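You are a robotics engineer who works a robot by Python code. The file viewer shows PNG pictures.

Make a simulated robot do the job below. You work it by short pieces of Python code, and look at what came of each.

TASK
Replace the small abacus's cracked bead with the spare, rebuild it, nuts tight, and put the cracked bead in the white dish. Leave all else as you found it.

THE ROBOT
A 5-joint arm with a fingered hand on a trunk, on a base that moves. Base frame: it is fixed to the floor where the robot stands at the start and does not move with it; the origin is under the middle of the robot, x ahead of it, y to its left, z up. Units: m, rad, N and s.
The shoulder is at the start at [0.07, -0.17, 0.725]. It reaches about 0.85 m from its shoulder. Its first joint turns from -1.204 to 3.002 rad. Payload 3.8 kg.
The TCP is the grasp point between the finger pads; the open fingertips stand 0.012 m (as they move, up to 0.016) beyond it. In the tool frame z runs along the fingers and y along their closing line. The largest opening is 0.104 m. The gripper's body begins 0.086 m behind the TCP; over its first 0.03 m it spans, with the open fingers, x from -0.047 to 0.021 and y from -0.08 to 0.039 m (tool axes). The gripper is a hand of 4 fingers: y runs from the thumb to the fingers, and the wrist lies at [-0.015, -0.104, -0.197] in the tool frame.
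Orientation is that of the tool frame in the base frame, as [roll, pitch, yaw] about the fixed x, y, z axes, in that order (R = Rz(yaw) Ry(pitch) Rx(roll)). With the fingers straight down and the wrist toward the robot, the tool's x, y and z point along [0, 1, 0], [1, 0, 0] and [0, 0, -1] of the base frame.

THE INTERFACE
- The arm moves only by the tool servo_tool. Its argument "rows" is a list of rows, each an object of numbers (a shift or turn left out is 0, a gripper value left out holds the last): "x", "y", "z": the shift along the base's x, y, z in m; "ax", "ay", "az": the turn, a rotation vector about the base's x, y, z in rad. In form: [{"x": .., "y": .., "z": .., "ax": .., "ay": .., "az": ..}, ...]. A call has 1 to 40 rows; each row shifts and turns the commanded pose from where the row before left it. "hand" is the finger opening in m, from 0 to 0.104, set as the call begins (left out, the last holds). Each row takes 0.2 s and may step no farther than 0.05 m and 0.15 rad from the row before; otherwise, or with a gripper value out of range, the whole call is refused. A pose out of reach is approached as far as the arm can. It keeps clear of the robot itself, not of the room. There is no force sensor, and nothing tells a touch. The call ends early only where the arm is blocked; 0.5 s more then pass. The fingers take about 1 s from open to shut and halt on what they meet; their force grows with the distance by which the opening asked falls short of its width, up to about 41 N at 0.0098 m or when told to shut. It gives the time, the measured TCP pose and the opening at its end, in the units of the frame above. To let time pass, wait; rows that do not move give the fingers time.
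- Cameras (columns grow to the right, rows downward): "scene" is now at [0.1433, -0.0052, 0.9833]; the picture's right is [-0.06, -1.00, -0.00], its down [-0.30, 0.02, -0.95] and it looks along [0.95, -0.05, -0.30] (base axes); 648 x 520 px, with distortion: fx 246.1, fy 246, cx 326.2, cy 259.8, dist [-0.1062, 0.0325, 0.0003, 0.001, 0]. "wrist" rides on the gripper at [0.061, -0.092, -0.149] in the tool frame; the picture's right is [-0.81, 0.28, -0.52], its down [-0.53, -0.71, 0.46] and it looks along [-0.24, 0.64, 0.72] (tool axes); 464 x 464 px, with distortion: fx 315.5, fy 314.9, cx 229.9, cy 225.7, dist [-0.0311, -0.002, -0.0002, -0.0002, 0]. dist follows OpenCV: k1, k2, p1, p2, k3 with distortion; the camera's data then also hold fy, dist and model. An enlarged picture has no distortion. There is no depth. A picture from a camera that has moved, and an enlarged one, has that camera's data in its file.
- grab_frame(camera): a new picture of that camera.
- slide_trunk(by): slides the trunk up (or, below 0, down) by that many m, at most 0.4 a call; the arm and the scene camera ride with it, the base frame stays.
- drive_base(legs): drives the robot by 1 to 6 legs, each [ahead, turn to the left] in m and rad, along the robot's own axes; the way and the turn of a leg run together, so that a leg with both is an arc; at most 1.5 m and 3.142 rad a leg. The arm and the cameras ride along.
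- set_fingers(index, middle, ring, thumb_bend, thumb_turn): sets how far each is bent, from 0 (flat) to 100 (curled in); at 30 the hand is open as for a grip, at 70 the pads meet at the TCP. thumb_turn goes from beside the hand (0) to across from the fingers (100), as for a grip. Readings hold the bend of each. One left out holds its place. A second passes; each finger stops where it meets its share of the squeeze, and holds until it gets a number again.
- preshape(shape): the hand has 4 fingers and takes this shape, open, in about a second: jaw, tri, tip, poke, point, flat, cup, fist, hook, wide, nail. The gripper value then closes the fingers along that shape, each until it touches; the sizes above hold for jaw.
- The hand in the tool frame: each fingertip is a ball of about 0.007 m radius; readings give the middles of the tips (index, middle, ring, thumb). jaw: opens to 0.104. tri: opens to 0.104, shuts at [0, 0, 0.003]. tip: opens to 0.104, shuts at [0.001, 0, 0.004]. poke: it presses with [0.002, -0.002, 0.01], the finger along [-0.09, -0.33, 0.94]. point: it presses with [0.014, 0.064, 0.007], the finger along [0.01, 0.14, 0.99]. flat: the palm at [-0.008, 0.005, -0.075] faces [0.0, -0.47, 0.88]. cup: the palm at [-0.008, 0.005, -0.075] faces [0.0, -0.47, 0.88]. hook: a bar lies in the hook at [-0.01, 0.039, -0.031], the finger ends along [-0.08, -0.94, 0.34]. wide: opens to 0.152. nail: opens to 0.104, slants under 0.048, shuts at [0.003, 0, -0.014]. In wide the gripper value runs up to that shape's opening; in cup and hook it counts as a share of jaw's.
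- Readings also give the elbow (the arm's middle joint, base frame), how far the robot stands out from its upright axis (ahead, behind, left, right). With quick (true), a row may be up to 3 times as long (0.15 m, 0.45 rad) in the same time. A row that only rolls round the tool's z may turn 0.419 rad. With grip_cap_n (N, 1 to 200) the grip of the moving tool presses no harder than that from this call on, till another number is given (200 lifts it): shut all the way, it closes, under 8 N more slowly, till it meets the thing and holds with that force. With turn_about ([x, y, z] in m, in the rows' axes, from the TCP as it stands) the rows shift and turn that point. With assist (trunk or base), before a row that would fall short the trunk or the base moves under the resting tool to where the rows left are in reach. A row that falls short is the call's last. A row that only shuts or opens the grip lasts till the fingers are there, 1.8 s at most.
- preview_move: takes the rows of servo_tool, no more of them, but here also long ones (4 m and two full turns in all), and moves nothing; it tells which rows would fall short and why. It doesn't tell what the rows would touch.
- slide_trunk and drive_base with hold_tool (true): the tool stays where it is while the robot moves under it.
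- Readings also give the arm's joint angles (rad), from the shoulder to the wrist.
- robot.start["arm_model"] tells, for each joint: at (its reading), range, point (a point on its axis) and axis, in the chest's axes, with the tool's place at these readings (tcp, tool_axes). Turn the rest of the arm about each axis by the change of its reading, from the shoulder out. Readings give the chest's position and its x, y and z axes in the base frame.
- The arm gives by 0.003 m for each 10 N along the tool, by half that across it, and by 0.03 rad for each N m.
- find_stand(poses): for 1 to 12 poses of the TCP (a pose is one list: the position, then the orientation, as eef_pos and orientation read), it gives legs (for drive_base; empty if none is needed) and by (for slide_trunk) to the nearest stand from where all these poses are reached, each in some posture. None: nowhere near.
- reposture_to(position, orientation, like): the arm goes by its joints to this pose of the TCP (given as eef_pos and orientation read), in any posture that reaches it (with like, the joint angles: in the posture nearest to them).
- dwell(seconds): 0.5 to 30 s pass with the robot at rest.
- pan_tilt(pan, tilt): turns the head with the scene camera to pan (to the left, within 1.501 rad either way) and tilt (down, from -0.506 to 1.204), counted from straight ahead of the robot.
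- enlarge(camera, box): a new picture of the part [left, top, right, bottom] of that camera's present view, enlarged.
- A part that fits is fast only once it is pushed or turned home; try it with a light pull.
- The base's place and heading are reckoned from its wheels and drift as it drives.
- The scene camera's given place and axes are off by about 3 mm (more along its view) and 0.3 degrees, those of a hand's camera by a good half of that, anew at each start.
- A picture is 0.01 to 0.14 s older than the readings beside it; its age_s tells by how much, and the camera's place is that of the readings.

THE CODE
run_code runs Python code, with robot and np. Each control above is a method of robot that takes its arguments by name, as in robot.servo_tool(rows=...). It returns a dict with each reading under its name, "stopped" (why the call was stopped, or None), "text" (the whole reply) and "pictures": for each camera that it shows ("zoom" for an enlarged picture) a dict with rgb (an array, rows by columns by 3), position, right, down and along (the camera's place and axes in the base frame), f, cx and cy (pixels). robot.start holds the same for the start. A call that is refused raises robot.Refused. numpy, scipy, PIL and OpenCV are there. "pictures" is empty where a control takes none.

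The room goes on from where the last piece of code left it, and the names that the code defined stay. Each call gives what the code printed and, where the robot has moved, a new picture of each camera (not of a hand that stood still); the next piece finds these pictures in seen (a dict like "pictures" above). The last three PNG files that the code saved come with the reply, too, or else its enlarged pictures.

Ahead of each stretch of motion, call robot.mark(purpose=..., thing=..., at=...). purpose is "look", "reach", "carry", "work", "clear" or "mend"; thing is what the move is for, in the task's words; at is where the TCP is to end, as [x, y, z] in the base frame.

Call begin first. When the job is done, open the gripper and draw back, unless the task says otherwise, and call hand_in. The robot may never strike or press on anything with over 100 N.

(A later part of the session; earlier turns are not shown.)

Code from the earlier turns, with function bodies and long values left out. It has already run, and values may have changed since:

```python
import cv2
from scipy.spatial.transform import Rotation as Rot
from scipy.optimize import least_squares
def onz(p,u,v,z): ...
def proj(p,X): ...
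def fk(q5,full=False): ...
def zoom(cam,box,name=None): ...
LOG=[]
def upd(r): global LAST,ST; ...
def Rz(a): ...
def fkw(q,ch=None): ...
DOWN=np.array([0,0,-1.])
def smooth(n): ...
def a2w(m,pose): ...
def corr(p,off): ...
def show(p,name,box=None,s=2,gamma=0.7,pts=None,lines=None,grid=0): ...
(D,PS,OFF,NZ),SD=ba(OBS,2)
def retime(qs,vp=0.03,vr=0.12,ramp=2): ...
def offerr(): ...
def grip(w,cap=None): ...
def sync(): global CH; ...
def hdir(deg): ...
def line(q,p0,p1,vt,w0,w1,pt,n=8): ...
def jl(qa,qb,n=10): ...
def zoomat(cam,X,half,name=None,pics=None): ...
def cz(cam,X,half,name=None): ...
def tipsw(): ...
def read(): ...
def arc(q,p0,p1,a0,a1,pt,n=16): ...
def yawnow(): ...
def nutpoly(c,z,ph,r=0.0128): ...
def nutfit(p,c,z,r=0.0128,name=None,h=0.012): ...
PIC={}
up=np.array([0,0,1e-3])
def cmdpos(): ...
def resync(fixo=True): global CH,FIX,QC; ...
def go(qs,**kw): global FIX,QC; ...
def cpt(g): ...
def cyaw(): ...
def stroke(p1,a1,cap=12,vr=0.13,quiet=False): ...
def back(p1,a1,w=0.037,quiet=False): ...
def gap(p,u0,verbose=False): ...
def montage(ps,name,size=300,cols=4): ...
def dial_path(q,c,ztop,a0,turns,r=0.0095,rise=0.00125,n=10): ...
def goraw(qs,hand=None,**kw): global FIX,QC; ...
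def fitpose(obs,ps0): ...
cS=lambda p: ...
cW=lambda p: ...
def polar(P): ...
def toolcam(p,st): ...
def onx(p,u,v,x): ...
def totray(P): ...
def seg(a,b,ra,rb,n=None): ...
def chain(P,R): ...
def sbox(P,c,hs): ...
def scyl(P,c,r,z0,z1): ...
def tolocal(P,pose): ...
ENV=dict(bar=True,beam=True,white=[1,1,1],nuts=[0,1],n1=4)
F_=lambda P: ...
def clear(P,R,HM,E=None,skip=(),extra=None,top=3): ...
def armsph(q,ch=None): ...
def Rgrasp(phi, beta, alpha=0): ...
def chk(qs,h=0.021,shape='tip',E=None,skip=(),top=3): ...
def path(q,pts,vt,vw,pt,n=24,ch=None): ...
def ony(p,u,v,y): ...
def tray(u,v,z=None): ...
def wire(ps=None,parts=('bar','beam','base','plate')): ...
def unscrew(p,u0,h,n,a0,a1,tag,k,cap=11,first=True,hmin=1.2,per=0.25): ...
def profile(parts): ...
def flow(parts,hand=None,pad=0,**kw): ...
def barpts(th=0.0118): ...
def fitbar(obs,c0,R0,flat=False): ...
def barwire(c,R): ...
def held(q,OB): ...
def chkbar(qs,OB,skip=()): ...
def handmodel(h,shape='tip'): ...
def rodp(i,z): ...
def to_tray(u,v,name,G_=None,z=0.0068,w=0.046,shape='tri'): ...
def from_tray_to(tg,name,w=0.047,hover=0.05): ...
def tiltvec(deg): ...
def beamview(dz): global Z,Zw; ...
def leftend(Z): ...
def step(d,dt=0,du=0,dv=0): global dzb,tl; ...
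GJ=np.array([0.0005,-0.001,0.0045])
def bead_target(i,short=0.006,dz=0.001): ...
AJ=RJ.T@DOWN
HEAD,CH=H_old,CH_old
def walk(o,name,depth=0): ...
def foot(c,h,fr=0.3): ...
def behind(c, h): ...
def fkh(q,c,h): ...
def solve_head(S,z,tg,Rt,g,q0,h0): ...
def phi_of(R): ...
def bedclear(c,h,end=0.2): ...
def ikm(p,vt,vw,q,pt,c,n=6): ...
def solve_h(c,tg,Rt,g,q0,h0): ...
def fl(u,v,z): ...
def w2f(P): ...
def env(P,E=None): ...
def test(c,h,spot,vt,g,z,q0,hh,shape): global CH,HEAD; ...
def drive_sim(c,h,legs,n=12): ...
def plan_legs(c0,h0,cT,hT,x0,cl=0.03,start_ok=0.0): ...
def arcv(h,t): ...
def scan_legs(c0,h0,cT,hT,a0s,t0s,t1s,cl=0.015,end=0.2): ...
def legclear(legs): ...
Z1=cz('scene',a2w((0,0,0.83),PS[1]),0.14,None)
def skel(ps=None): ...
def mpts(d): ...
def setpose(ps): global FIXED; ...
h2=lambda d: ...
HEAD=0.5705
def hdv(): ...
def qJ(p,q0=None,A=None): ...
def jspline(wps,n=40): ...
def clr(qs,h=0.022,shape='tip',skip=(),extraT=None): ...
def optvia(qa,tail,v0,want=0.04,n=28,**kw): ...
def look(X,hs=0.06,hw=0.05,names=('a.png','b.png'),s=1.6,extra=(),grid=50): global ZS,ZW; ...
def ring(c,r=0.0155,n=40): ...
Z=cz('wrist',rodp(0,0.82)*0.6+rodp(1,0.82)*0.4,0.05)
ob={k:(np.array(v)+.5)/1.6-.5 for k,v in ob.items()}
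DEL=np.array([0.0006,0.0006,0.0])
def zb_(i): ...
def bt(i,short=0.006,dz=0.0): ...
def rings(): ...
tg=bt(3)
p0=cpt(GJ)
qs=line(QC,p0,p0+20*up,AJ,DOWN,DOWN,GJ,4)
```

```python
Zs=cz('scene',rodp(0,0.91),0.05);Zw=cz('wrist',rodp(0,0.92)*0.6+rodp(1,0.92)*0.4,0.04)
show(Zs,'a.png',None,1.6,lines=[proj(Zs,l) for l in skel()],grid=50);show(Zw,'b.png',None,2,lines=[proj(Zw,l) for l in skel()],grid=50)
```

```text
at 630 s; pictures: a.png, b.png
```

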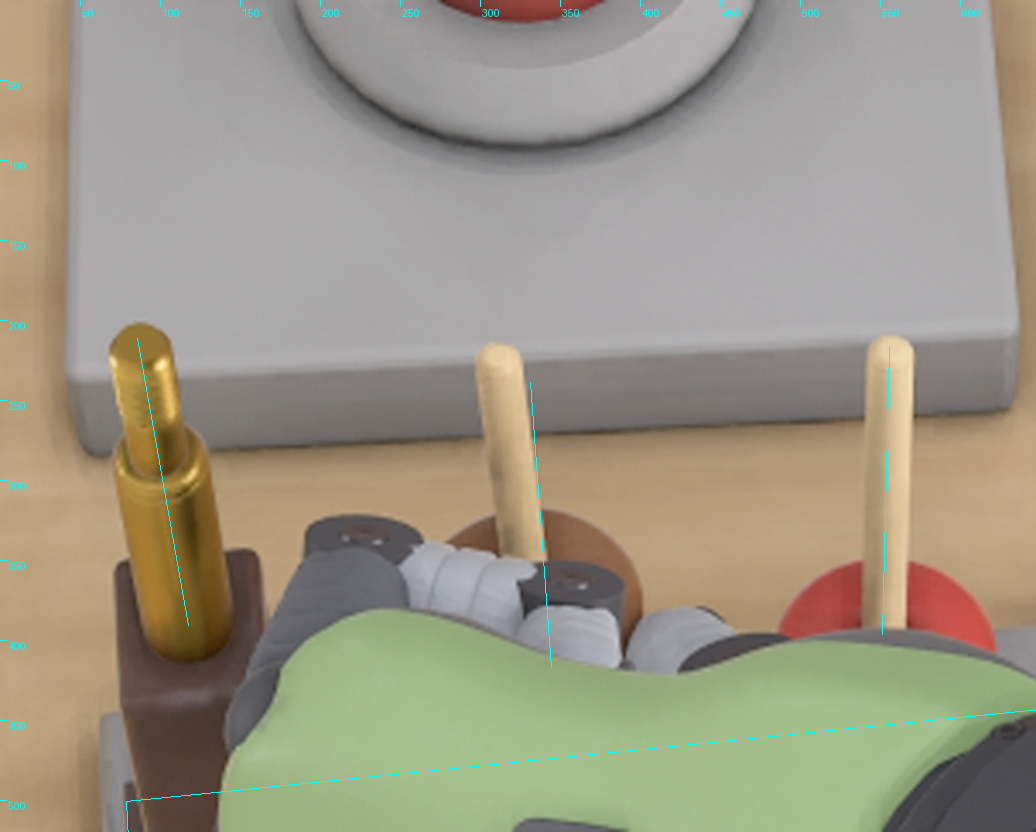

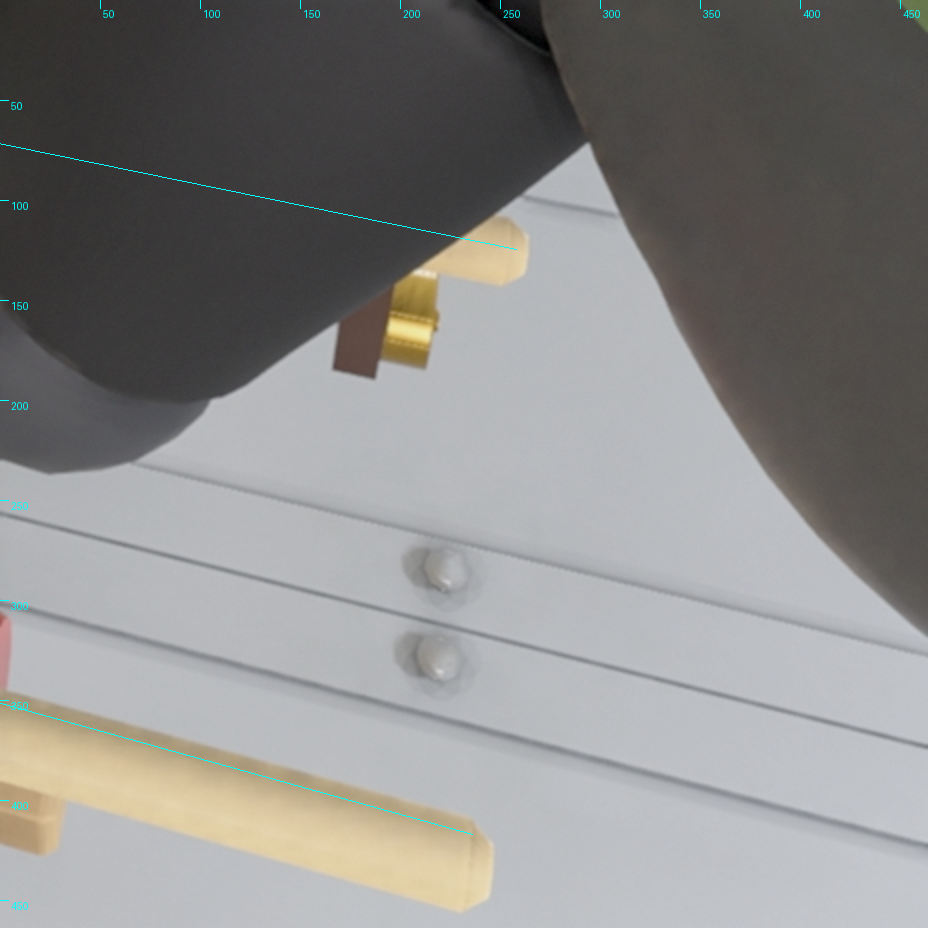

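```python
def find_top(Z,i,dbg=None):
    im=Z['rgb'].astype(float);c=proj(Z,rodp(i,0.923));pm=Z['f']/np.linalg.norm(rodp(i,0.923)-Z['position'])/1000
    x0,x1,y0,y1=int(c[0]-10*pm),int(c[0]+10*pm),int(c[1]-11*pm),int(c[1]+14*pm)
    W=im[max(y0,0):y1,x0:x1];s=4;W=cv2.resize(W,None,fx=s,fy=s,interpolation=cv2.INTER_CUBIC)
    g=W[...,0]-W[...,2];hi=np.percentile(g,96);m=g>(hi+np.percentile(g[:int(3*pm*s)],50))/2
    n,lab,st,_=cv2.connectedComponentsWithStats(m.astype(np.uint8));k=1+st[1:,4].argmax();m=lab==k
    ys=np.where(m.any(1))[0];yt=ys[0];row=m[int(yt+2.3*pm*s)];xs=np.where(row)[0]
    uv=np.array([x0+(xs.mean()+.5)/s-.5,max(y0,0)+yt/s-.5+1.9*pm])
    X=onz(Z,*uv,0.923);return (tolocal(X[None],PS[1])[0,:2]-[(i-1)*D['Lr'],0])*1000,len(xs)/s/pm
def rodtops(idx=(0,1)):
    Z=cz('scene',rodp(0,0.91)*.5+rodp(1,0.91)*.5,0.06);return [find_top(Z,i) for i in idx],Z
print(rodtops((0,1,2))[0]);print([find_top(Z1,i) for i in (0,1)])
def lv(u,v,z=0): return a2w((u,v,z),(0,0,PS[1][2]))
```

```text
[(array([-3.7151,  4.1057]), np.float64(5.893377292903906)), (array([ 0.1419, -0.3997]), np.float64(5.966908535682676)), (array([ 0.1696, -0.9767]), np.float64(5.378138766184034))]
[(array([-0.0393, -0.221 ]), np.float64(5.8806804506025765)), (array([ 0.0338, -0.3216]), np.float64(5.8974465013976785))]
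at 630 s; pictures: 1180_zoom.png
```

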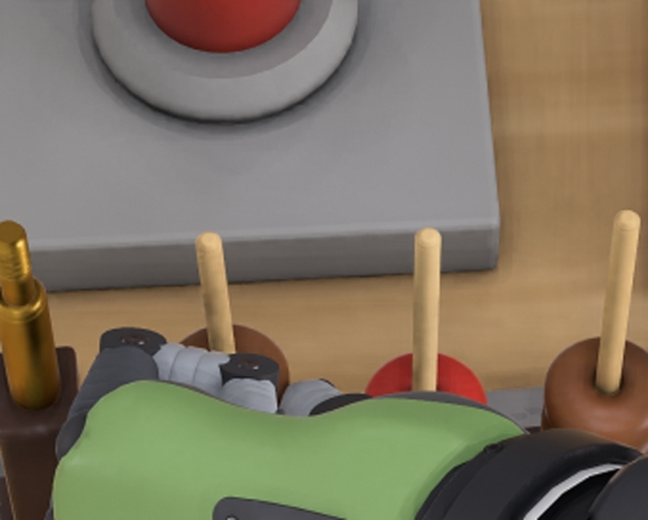

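```python
GC=GJ+Rgrasp(86,52).T@hdv()*0.006   # held bead's centre in the tool frame
p0=cpt(GC);p1=p0+lv(0.0023,-0.0026,0.012);p2=p1+[0,0,0.033]
qs=line(QC,p0,p1,AJ,DOWN,DOWN,GC,3);qs+=line(qs[-1],p1,p2,AJ,DOWN,DOWN,GC,6);print(chk(qs,0.02,'tip',top=3),phi_of(fkw(qs[-1])[1]),qs[-1])
robot.mark(purpose='carry',thing='top brown bead',at=[float(v) for v in fkw(qs[-1])[0]])
flow([(qs,0.007)]);print(LAST['opening'],LAST['fingertips'],phi_of(ST['R']))
print(rodtops()[0],(tolocal(cpt(GC)[None],PS[1])[0]*1000).round(1))
look(p2,0.06,0.05,extra=[ring(cpt(GC))])
```

```text
[(4.5, 'index', 'postL', 0), (9.0, 'thumb', 'rod1', 0), (11.5, 'thumb', 'rod2', 8)] 96.25808768954937 [-0.6725  0.7569  2.1758 -0.3964 -0.4664]
t 631.9 n 8 stop None p [ 0.7487 -0.0226  0.9067] err [-2.4  0.4 -1.8] bend [65.0, 98.0, 100.0, 62.0, 100.0] tip [0.0005, 0.0134, 0.0039]
0.0165 [[0.0005, 0.0134, 0.0039], [-0.0077, -0.0047, -0.0552], [-0.0246, -0.0065, -0.0617], [0.0008, -0.0162, 0.0018]] 96.19007196901427
[(array([0.4657, 6.4472]), np.float64(17.0652755054869)), (array([ 0.1336, -0.3638]), np.float64(5.969874726313019))] [-44.5  -2.1 905.3]
at 632 s; pictures: scene, wrist, a.png, b.png
```

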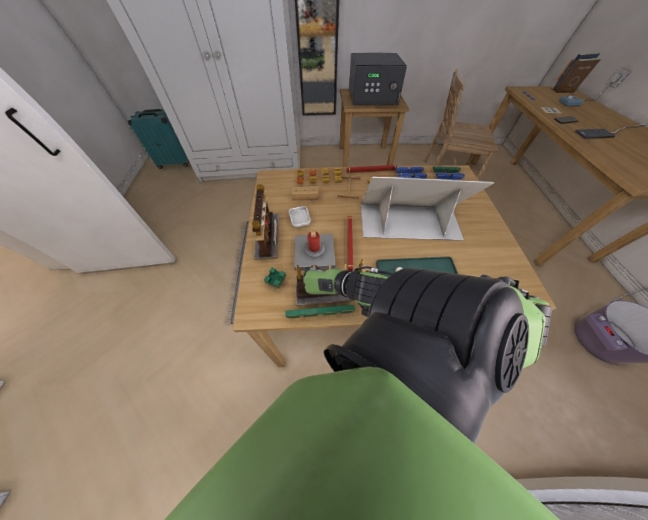

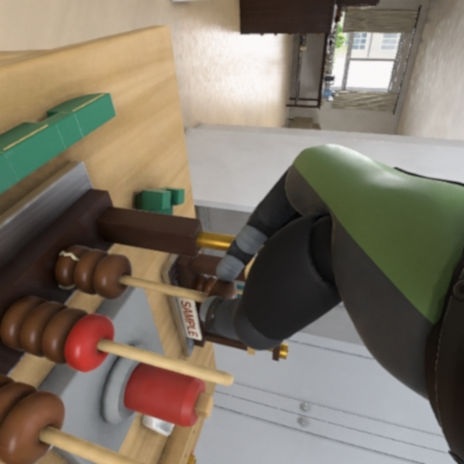

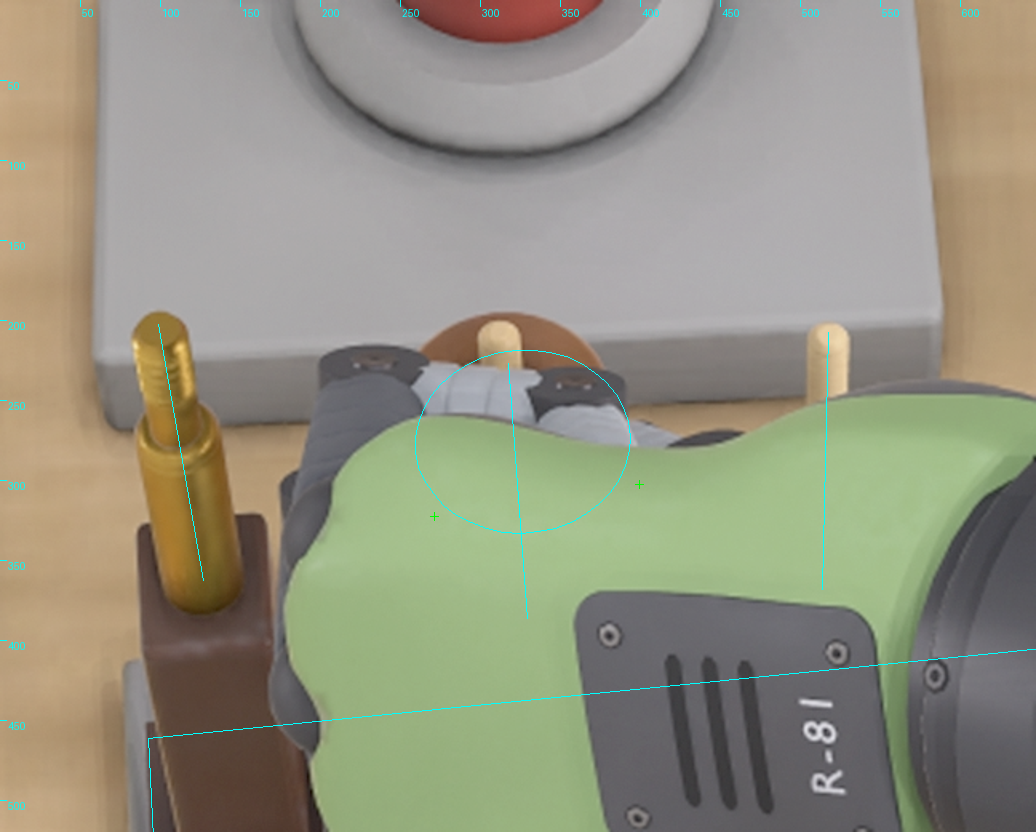

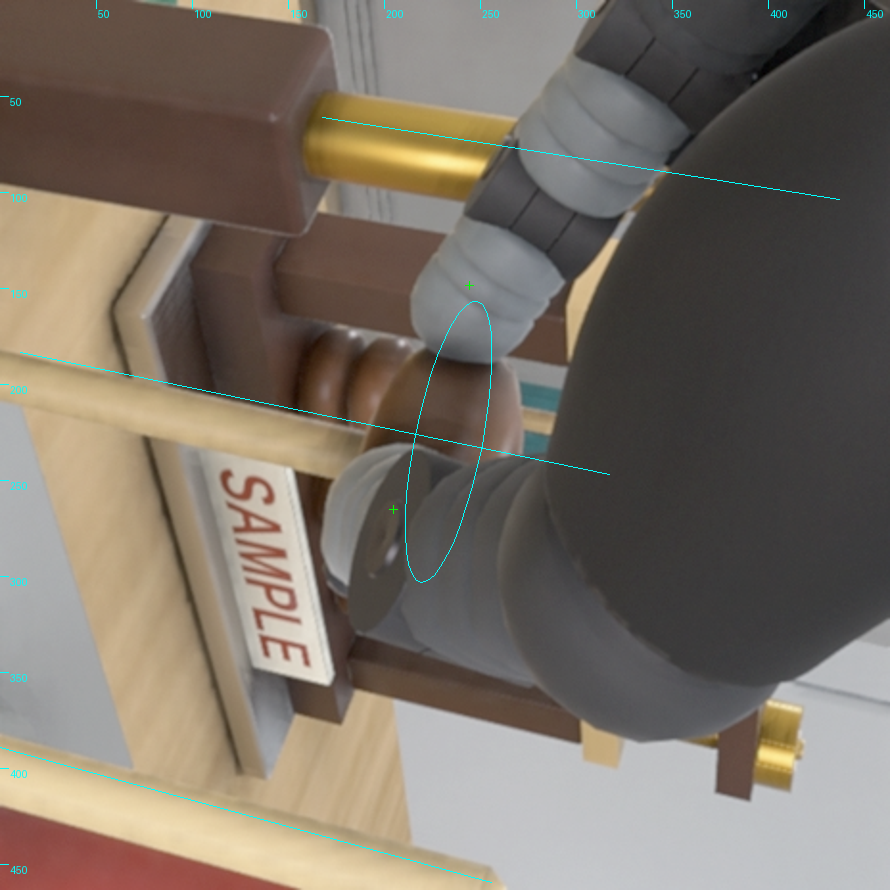

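```python
Zw=corr(zoom('wrist',(0,160,304,464)),OFF['w']);PIC['pnp1']=Zw
def post_lines():
    L=[]
    for s in (-1,1):
        c=s*D['Ls'];w=0.0095
        L.append(np.array([a2w((c+a*w,b*w,0.871),PS[1]) for a,b in [(-1,-1),(1,-1),(1,1),(-1,1),(-1,-1)]]))
        for a,b in [(-1,-1),(1,-1),(1,1)]: L.append(np.array([a2w((c+a*w,b*w,z),PS[1]) for z in (0.787,0.871)]))
    return L
show(Zw,'a.png',None,2.4,lines=[proj(Zw,l) for l in skel()+rings()+post_lines()],grid=50)
show(Zw,'b.png',None,2.4,grid=50)
```

```text
at 632 s; pictures: a.png, b.png
```

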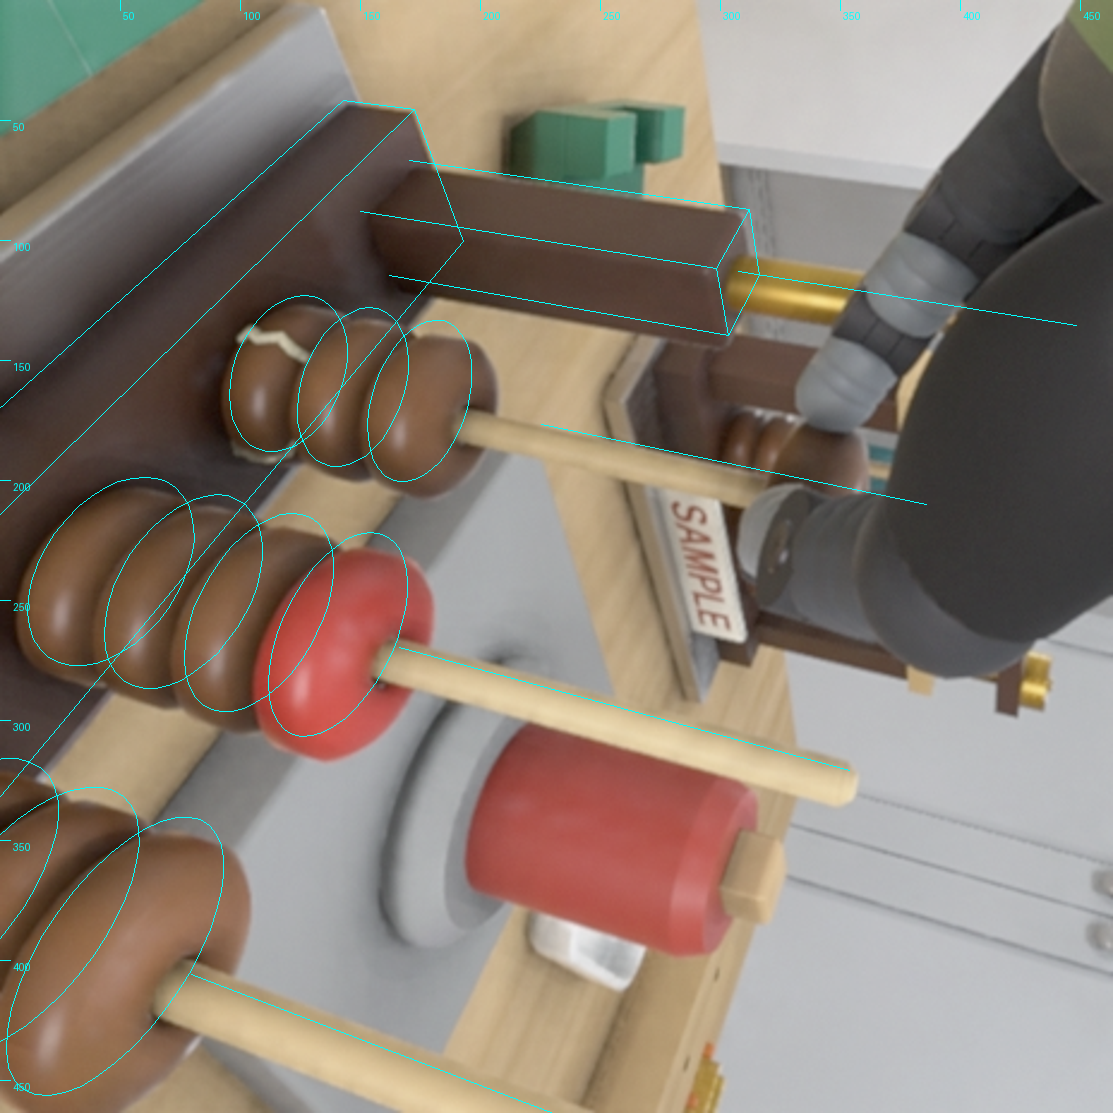

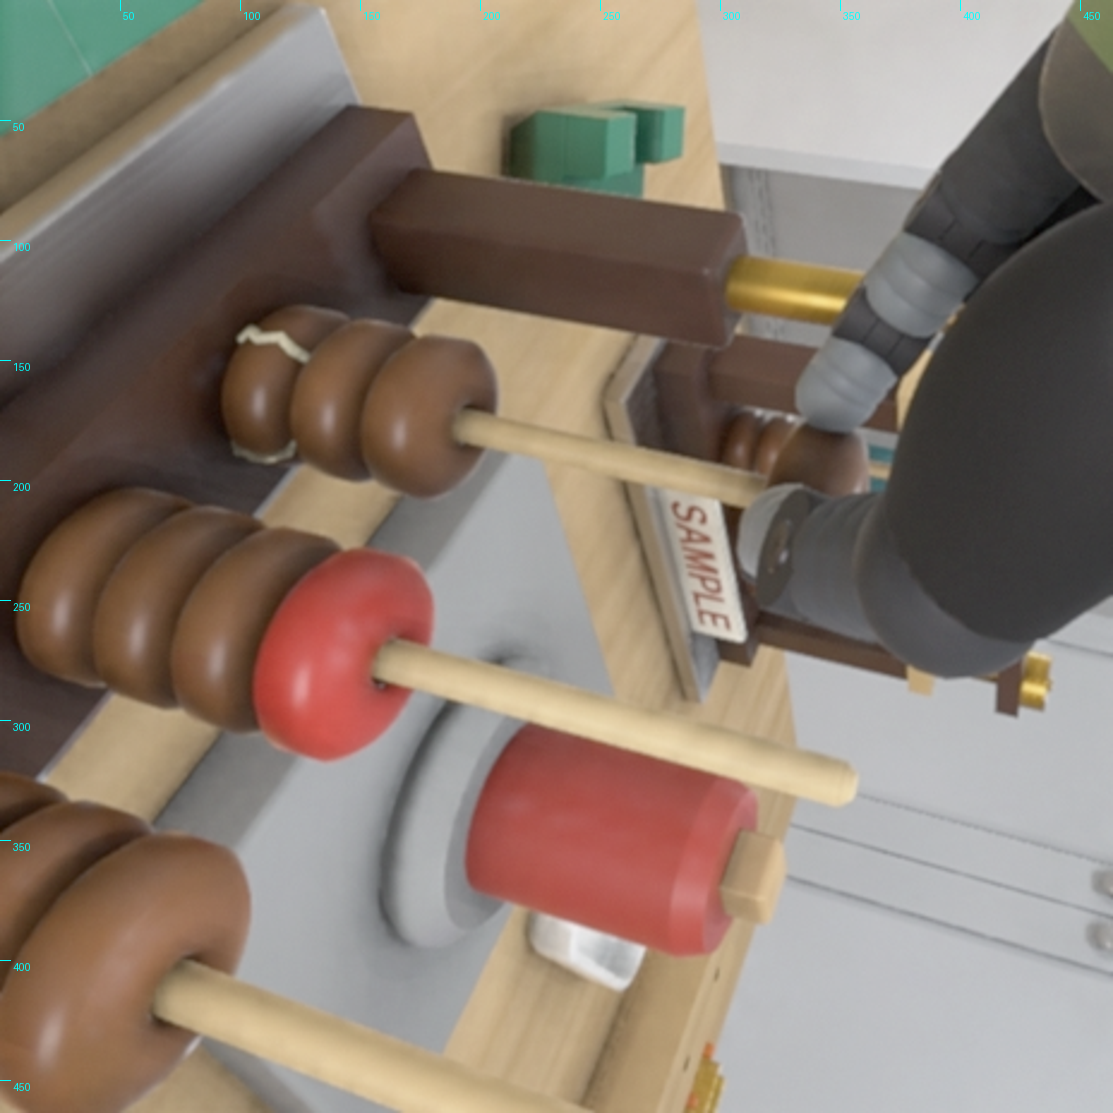

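```python
from scipy.ndimage import map_coordinates,gaussian_filter
from scipy.spatial import ConvexHull
BPROF=[(-0.0075,0.0085),(-0.0058,0.0128),(-0.0024,0.0155),(0.0024,0.0155),(0.0058,0.0128),(0.0075,0.0085)]
def bead_pts(c,ax=(0,0,1),n=48):
    ax=np.array(ax,float);e1=np.cross(ax,[1,0,0]);e1/=np.linalg.norm(e1);e2=np.cross(ax,e1);a=np.linspace(0,2*np.pi,n,endpoint=False)
    return np.vstack([np.array(c)+z*ax+r*(np.outer(np.cos(a),e1)+np.outer(np.sin(a),e2)) for z,r in BPROF])
def handmask(p,uv,pad=0.004):
    # points hidden by the hand's own fingers (full wrist view, fixed to the tool)
    poly=np.array([(215,255),(240,215),(290,160),(310,140),(464,140),(464,464),(420,464),(340,320),(275,368),(215,358),(190,335),(190,305),(235,300),(240,278),(220,278)],np.float32)
    return np.array([cv2.pointPolygonTest(poly,(float(a),float(b)),True)>-4 for a,b in uv])
def model_edges(p,skip1=True):
    o=np.array(p['position']);E=[]
    def cyl(u,r,z0,z1,n,tag):
        for z in np.linspace(z0,z1,n):
            c=a2w((u,0,z),PS[1]);d=(c-o)[:2];t=np.array([-d[1],d[0],0])/np.linalg.norm(d)
            for s in (1,-1): E.append((c+s*r*t,s*t,tag))
    cyl(0,0.003,0.856,0.919,16,'r2');cyl(D['Lr'],0.003,0.858,0.919,14,'r3');cyl(-D['Ls'],0.006,0.877,0.911,10,'sl');cyl(D['Ls'],0.006,0.877,0.911,10,'sr')
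    for u,tag in ((0,'t2'),(D['Lr'],'t3')):
        c=a2w((u,0,0.923),PS[1]);d=(c-o)[:2];d=np.r_[d/np.linalg.norm(d),0];t=np.array([-d[1],d[0],0]);s=1 if o[2]>0.923 else -1
        for k in (-1,0,1): E+= [(c+s*0.0018*d+k*0.0007*t,np.array([0,0,1.]),tag)]*2
    for j,i in ((1,3),(2,3)):
        c=rodp(j,zb_(i)-0.0005);B=bead_pts(c);uv=proj(p,B);hv=ConvexHull(uv).vertices;cc=proj(p,c)
        for a,b,c_ in zip(np.roll(hv,1),hv,np.roll(hv,-1)):
            if B[b,2]<c[2]-0.003: continue
            if abs((B[b]-c)@np.cross([0,0,1],(c-o)/np.linalg.norm((c-o)[:2])))<0.005: continue
            tg_=B[c_]-B[a];nn=np.cross(tg_,B[b]-o);nn/=np.linalg.norm(nn);nn*=np.sign(nn@(B[b]-c));E.append((B[b],nn,f'b{j+1}'))
    w=0.0092
    for a,b in ((-1,-1),(1,1)):
        for z in np.linspace(0.80,0.866,10):
            X=a2w((-D['Ls']+a*w,b*w,z),PS[1]);d=(X-o)[:2];E.append((X,np.array([-d[1],d[0],0])/np.linalg.norm(d),'post'))
    return np.array([e[0] for e in E]),np.array([e[1] for e in E]),np.array([e[2] for e in E])
def wfit(name=None,G=None,quiet=False):
    G=GC if G is None else G
    r_=robot.grab_frame(camera='wrist');p0=corr(r_['pictures']['wrist'],OFF['w']);im=gaussian_filter(p0['rgb'].astype(float)**0.7,(0.6,0.6,0))
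    Gw=ST['p']+ST['R']@G
    def cam(x):
        Rr=Rot.from_rotvec(x[3:]).as_matrix();q=dict(p0);q['position']=Gw+x[:3]+Rr@(p0['position']-Gw)
        for k in ('right','down','along'): q[k]=Rr@p0[k]
        return q
    x=np.r_[(cpt(G)-Gw)*0.5,0,0,0]
    for rng in (5.5,3.0,1.8,1.5):
        p=cam(x);X,N,tag=model_edges(p);uv=proj(p,X);n2=proj(p,X+N*1e-4)-uv;n2/=np.linalg.norm(n2,axis=1)[:,None]
        ok=(uv>6).all(1)&(uv<457).all(1)&~handmask(p,uv)&((X-p['position'])@p['along']>0.03);X,N,tag,uv,n2=X[ok],N[ok],tag[ok],uv[ok],n2[ok]
        s=np.arange(-rng,rng+.01,0.125);Q=uv[:,None]+s[None,:,None]*n2[:,None]
        I=np.stack([map_coordinates(im[...,c],[Q[...,1],Q[...,0]],order=3,mode='nearest') for c in range(3)],-1)
        g=np.linalg.norm(np.gradient(I,axis=1),axis=2)*8;k=(g*np.exp(-(s/rng)**2*0.5)).argmax(1);gm=g[np.arange(len(k)),k];good=(gm>1.2)&(k>0)&(k<len(s)-1)
        T=(uv+s[k][:,None]*n2)[good];Xg,ng=X[good],n2[good]
        f=lambda x:np.r_[((proj(cam(x),Xg)-T)*ng).sum(1)/0.5,x[3:]/0.0012]
        x=least_squares(f,x,loss='cauchy',f_scale=1.5,x_scale=1e-3).x
    res=f(x)[:-3]*0.5;true=Gw+x[:3];d=true-cpt(G)
    if name: show(p0,name,(0,100,400,464),2.6,pts=T)
    loc=(tolocal(true[None],PS[1])[0]-[-D['Lr'],0,0])*1000
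    if not quiet: print('true G rel rod1 (u,v,z)',loc.round(1),'true-cmd (u,v,z)',np.round([d@lv(1,0)*1000,d@lv(0,1)*1000,d[2]*1000],1),'rot',(x[3:]*1000).round(1),{t:(int((tag[good]==t).sum()),round(float(np.median(res[tag[good]==t])),2)) for t in sorted(set(tag[good]))})
    return d,cam(x)
d,pw=wfit('a.png')
```

```text
true G rel rod1 (u,v,z) [ -0.3  -6.1 902.6] true-cmd (u,v,z) [-1.5 -4.  -2.7] rot [3.1 0.6 0. ] {np.str_('b2'): (33, -0.11), np.str_('b3'): (20, 0.1), np.str_('post'): (19, -0.8), np.str_('r2'): (31, 0.1), np.str_('r3'): (10, -0.01), np.str_('sl'): (5, 0.41), np.str_('t2'): (6, 0.13)}
at 632 s; pictures: a.png
```

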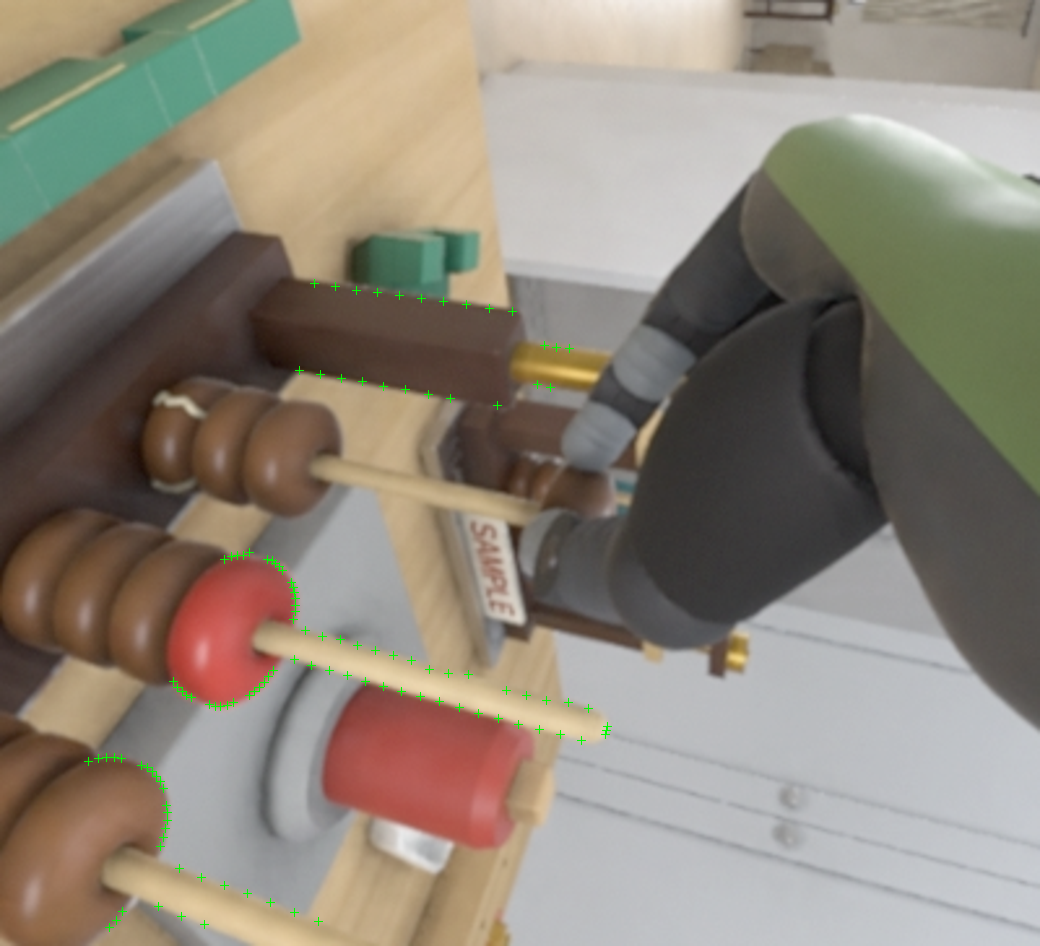

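```python
print('cmdpos-fk',((cmdpos()-fkw(QC)[0])*1000).round(1),'q err',(ST['q']-QC).round(4),'offerr',offerr())
print('read - fk(read q)',((ST['p']-fkw(ST['q'])[0])*1000).round(1),ST['c'],CH)
print('rot read-cmd',Rot.from_matrix(ST['R']@fkw(QC)[1].T).as_rotvec().round(4))
for l in LOG[-8:]: print(l['t'],l['q'],((l['p']-l['c']-Rz(HEAD)@fk(l['q'])[:3,3])*1000).round(1),l['c'],Rot.from_matrix(l['R']@fkw(l['q'])[1].T).as_rotvec().round(4))
```

```text
cmdpos-fk [ 0.1 -0.1 -0.2] q err [ 0.0005  0.0001  0.0042 -0.0046  0.0024] offerr (-0.0034374999999999996, array([ 0.4798, -0.7864, -0.389 ]), [0.059296875, 0.052421875])
read - fk(read q) [-2.1 -0.3 -2.8] [0.2691 0.0281 1.3292] [0.2695 0.0301 1.3309]
rot read-cmd [ 0.0022  0.0005 -0.0012]
608.9 [ 1.066  0.415  1.421 -1.904  0.326] [-222.1  511.7    0.8] [ 0.0797 -0.0755  1.3289] [0.0023 0.0006 0.7645]
617.9 [ 1.068  0.414  1.421 -1.904  0.326] [-0.1  2.3 -1.9] [0.2696 0.0283 1.3291] [ 0.0019  0.0032 -0.0014]
618.8 [ 1.066  0.415  1.421 -1.906  0.326] [ 0.2  2.8 -0.7] [0.2694 0.0282 1.3291] [ 0.0028 -0.0001 -0.0001]
625.5 [-0.635  0.429  2.044 -0.344 -0.733] [-0.5  1.2 -0. ] [0.2693 0.0282 1.3291] [-0.0016  0.0003  0.0017]
627.2 [-0.571  0.471  1.983 -0.349 -0.677] [-0.2 -0.2 -2.4] [0.2685 0.0291 1.3306] [ 0.0013 -0.0031  0.0022]
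628.3 [-0.567  0.468  1.981 -0.351 -0.677] [-0.3 -1.1 -1.1] [0.2689 0.0293 1.3306] [ 0.0005 -0.0027  0.0021]
629.8 [-0.586  0.518  2.051 -0.401 -0.632] [-0.2  0.9 -0. ] [0.2695 0.0281 1.3292] [0.0012 0.0006 0.0021]
631.9 [-0.672  0.757  2.18  -0.401 -0.464] [-1.7  1.7 -1. ] [0.2691 0.0281 1.3292] [ 0.0008 -0.0006  0.0001]
at 632 s; pictures: scene, wrist
```

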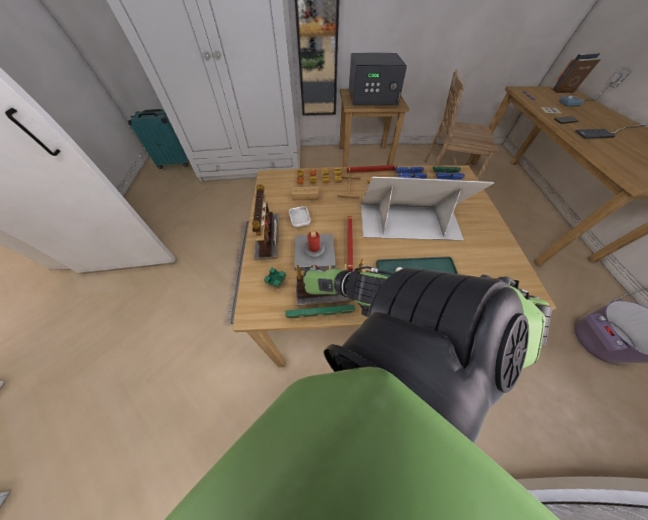

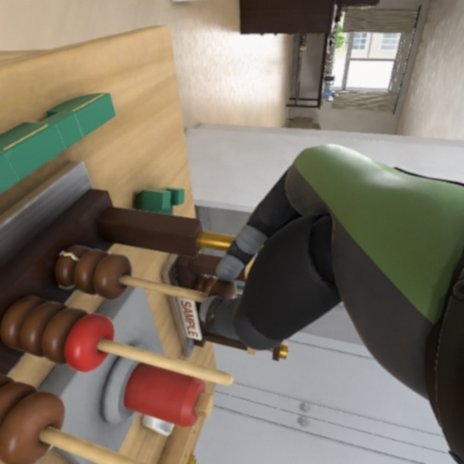

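```python
p0=cpt(GC);p1=np.r_[(p0+lv(0.0005,-0.0012))[:2],0.8425]
qs=line(QC,p0,p1,AJ,DOWN,DOWN,GC,10);print(chk(qs,0.016,'tip',top=3))
robot.mark(purpose='mend',thing='top brown bead',at=[float(v) for v in fkw(qs[-1])[0]])
flow([(qs,0.012)]);print(LAST['opening'],LAST['fingertips'])
print(rodtops()[0]);d,pw=wfit()
grip(0.031,3);ENV['n1']=4
print(rodtops()[0]);d,pw=wfit()
look(p1,0.06,0.05,extra=rings())
```

```text
[(2.3, 'index', 'stack1', 9), (5.9, 'thumb', 'stack2', 9), (7.3, 'thumb', 'rod1', 0)]
t 633.7 n 7 stop None p [ 0.749  -0.022   0.8474] err [-1.   0.2  1.7] bend [65.0, 98.0, 100.0, 63.0, 100.0] tip [0.0011, 0.0123, 0.0039]
0.0146 [[0.0011, 0.0123, 0.0039], [-0.0086, -0.0024, -0.0555], [-0.0246, -0.0065, -0.0617], [0.001, -0.0161, 0.004]]
[(array([-0.9064,  5.1496]), np.float64(5.845600970007286)), (array([ 0.0888, -0.3885]), np.float64(5.919065462162534))]
true G rel rod1 (u,v,z) [  0.5  -5.  844.4] true-cmd (u,v,z) [-1.3 -1.7  1.9] rot [ 3.6 -0.1 -0.3] {np.str_('b2'): (18, -0.74), np.str_('b3'): (9, 0.41), np.str_('post'): (8, -0.94), np.str_('r2'): (32, 0.06), np.str_('t2'): (6, 0.35)}
t 635.1 grip 0.031 stop None p [ 0.7506 -0.0216  0.845 ] op 0.0333 bend [57.0, 94.0, 95.0, 57.0, 100.0] tips [0.0008, 0.0231, 0.0039] [-0.0002, -0.0239, 0.0024]
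[(array([-0.6277,  3.5393]), np.float64(5.892438885688857)), (array([ 0.2109, -0.2826]), np.float64(5.965926405992856))]
true G rel rod1 (u,v,z) [ -0.7  -4.8 840.7] true-cmd (u,v,z) [-2.4 -1.5 -1.8] rot [ 3.8 -0.2 -0.4] {np.str_('b2'): (18, -0.53), np.str_('b3'): (9, 0.31), np.str_('post'): (8, -1.1), np.str_('r2'): (32, 0.08), np.str_('t2'): (6, 0.3)}
at 635 s; pictures: scene, wrist, a.png, b.png
```

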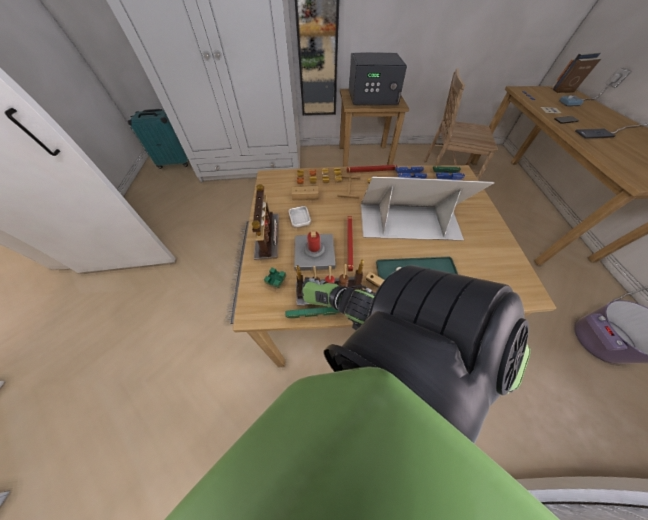

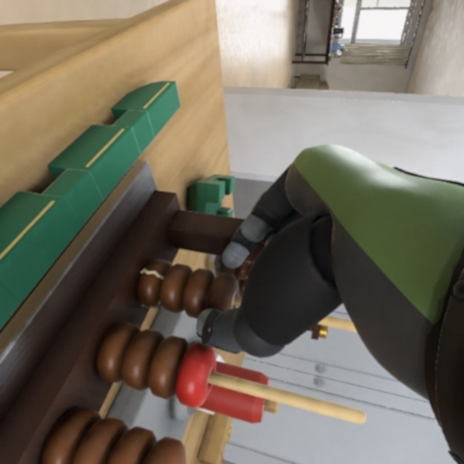

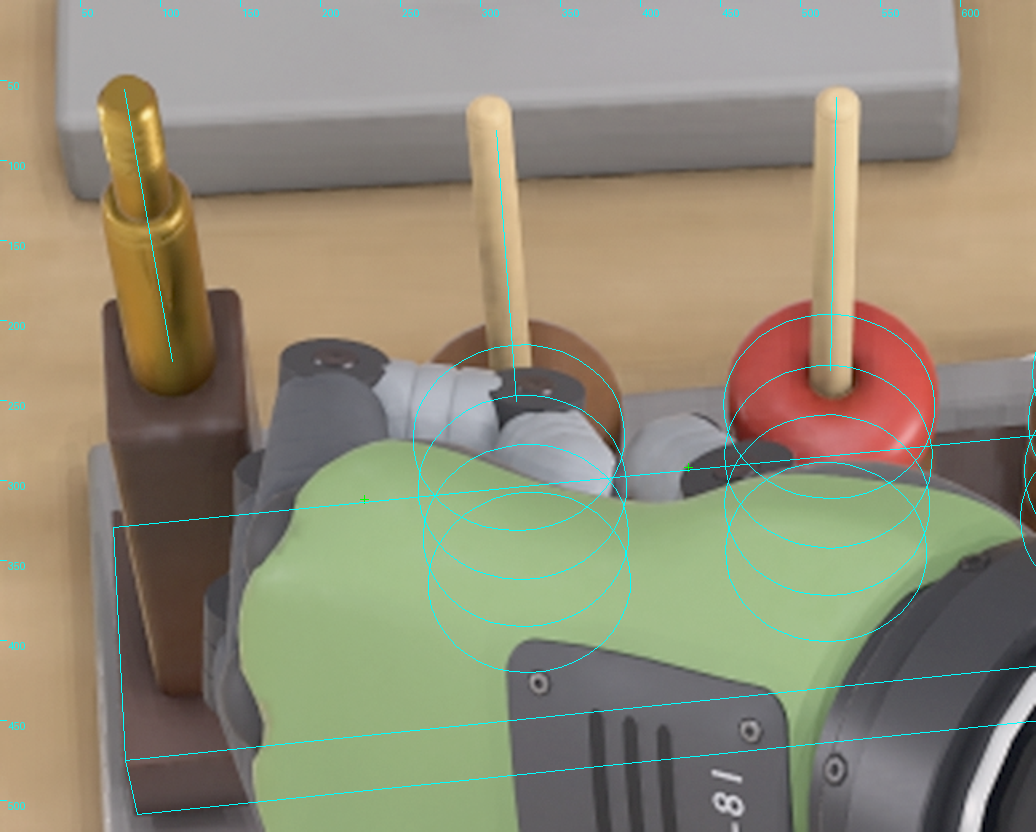

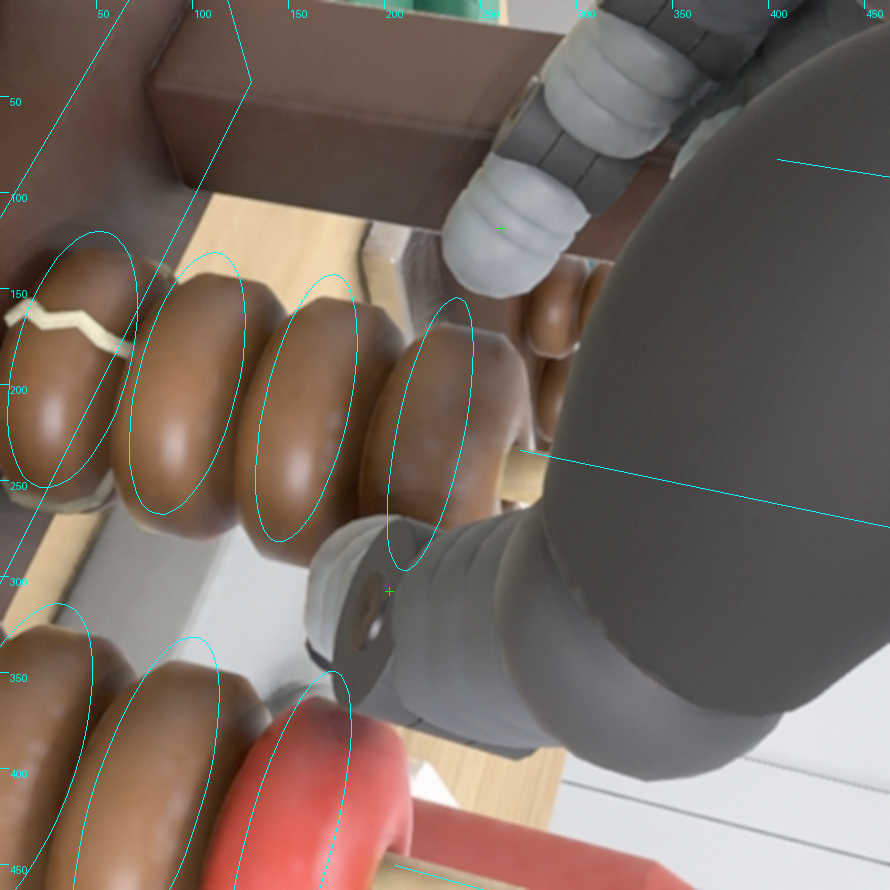

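```python
def circles(p,S):
    L=[]
    for s in S:
        c=proj(p,s[:3]);rr=p['f']*s[3]/((s[:3]-p['position'])@p['along']);a=np.linspace(0,2*np.pi,30);L.append(c+rr*np.c_[np.cos(a),np.sin(a)])
    return L
HM=handmodel(0.0235,'tip');dtrue=d+cpt(GC)-(ST['p']+ST['R']@GC)
S=np.vstack([HM['index'][::2],HM['thumb'][::2]]);print(HM['index'].round(4)[::2],HM['thumb'].round(4)[::2])
Sw=np.c_[ST['p']+S[:,:3]@ST['R'].T,S[:,3]]
Zs=cz('scene',cpt(GJ)+[-0.02,0,0.01],0.05);Zw=corr(zoom('wrist',(180,170,380,370)),OFF['w']);PIC['fing']=(Zs,Zw,dict(ST),dtrue)
show(Zs,'a.png',None,2,lines=circles(Zs,Sw+np.r_[dtrue,0]),grid=50);show(Zw,'b.png',None,2.2,lines=circles(Zw,Sw),grid=50);show(Zw,'c.png',None,2.2,gamma=0.5,grid=50)
```

```text
[[ 0.001   0.0235  0.005   0.007 ]
 [ 0.0017  0.0277 -0.003   0.0077]
 [ 0.002   0.0298 -0.007   0.008 ]
 [ 0.003   0.0344 -0.0146  0.0084]
 [ 0.004   0.039  -0.0222  0.0088]
 [ 0.0045  0.0412 -0.026   0.009 ]
 [ 0.0053  0.0381 -0.0353  0.0094]
 [ 0.0061  0.0349 -0.0447  0.0099]
 [ 0.0068  0.0318 -0.054   0.0103]
 [ 0.0076  0.0286 -0.0633  0.0108]] [[ 0.     -0.0235  0.005   0.0075]
 [ 0.     -0.0268 -0.0026  0.0083]
 [ 0.     -0.0301 -0.0102  0.0091]
 [ 0.     -0.0318 -0.014   0.0095]
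 [ 0.     -0.0339 -0.0232  0.0102]
 [ 0.     -0.0361 -0.0325  0.011 ]
 [ 0.     -0.0383 -0.0417  0.0118]
 [ 0.     -0.0405 -0.051   0.0125]
 [ 0.     -0.0405 -0.0573  0.0133]
 [ 0.     -0.0405 -0.0699  0.0149]
 [ 0.     -0.0405 -0.0824  0.0164]
 [ 0.     -0.0405 -0.095   0.018 ]]
at 635 s; pictures: a.png, b.png, c.png
```

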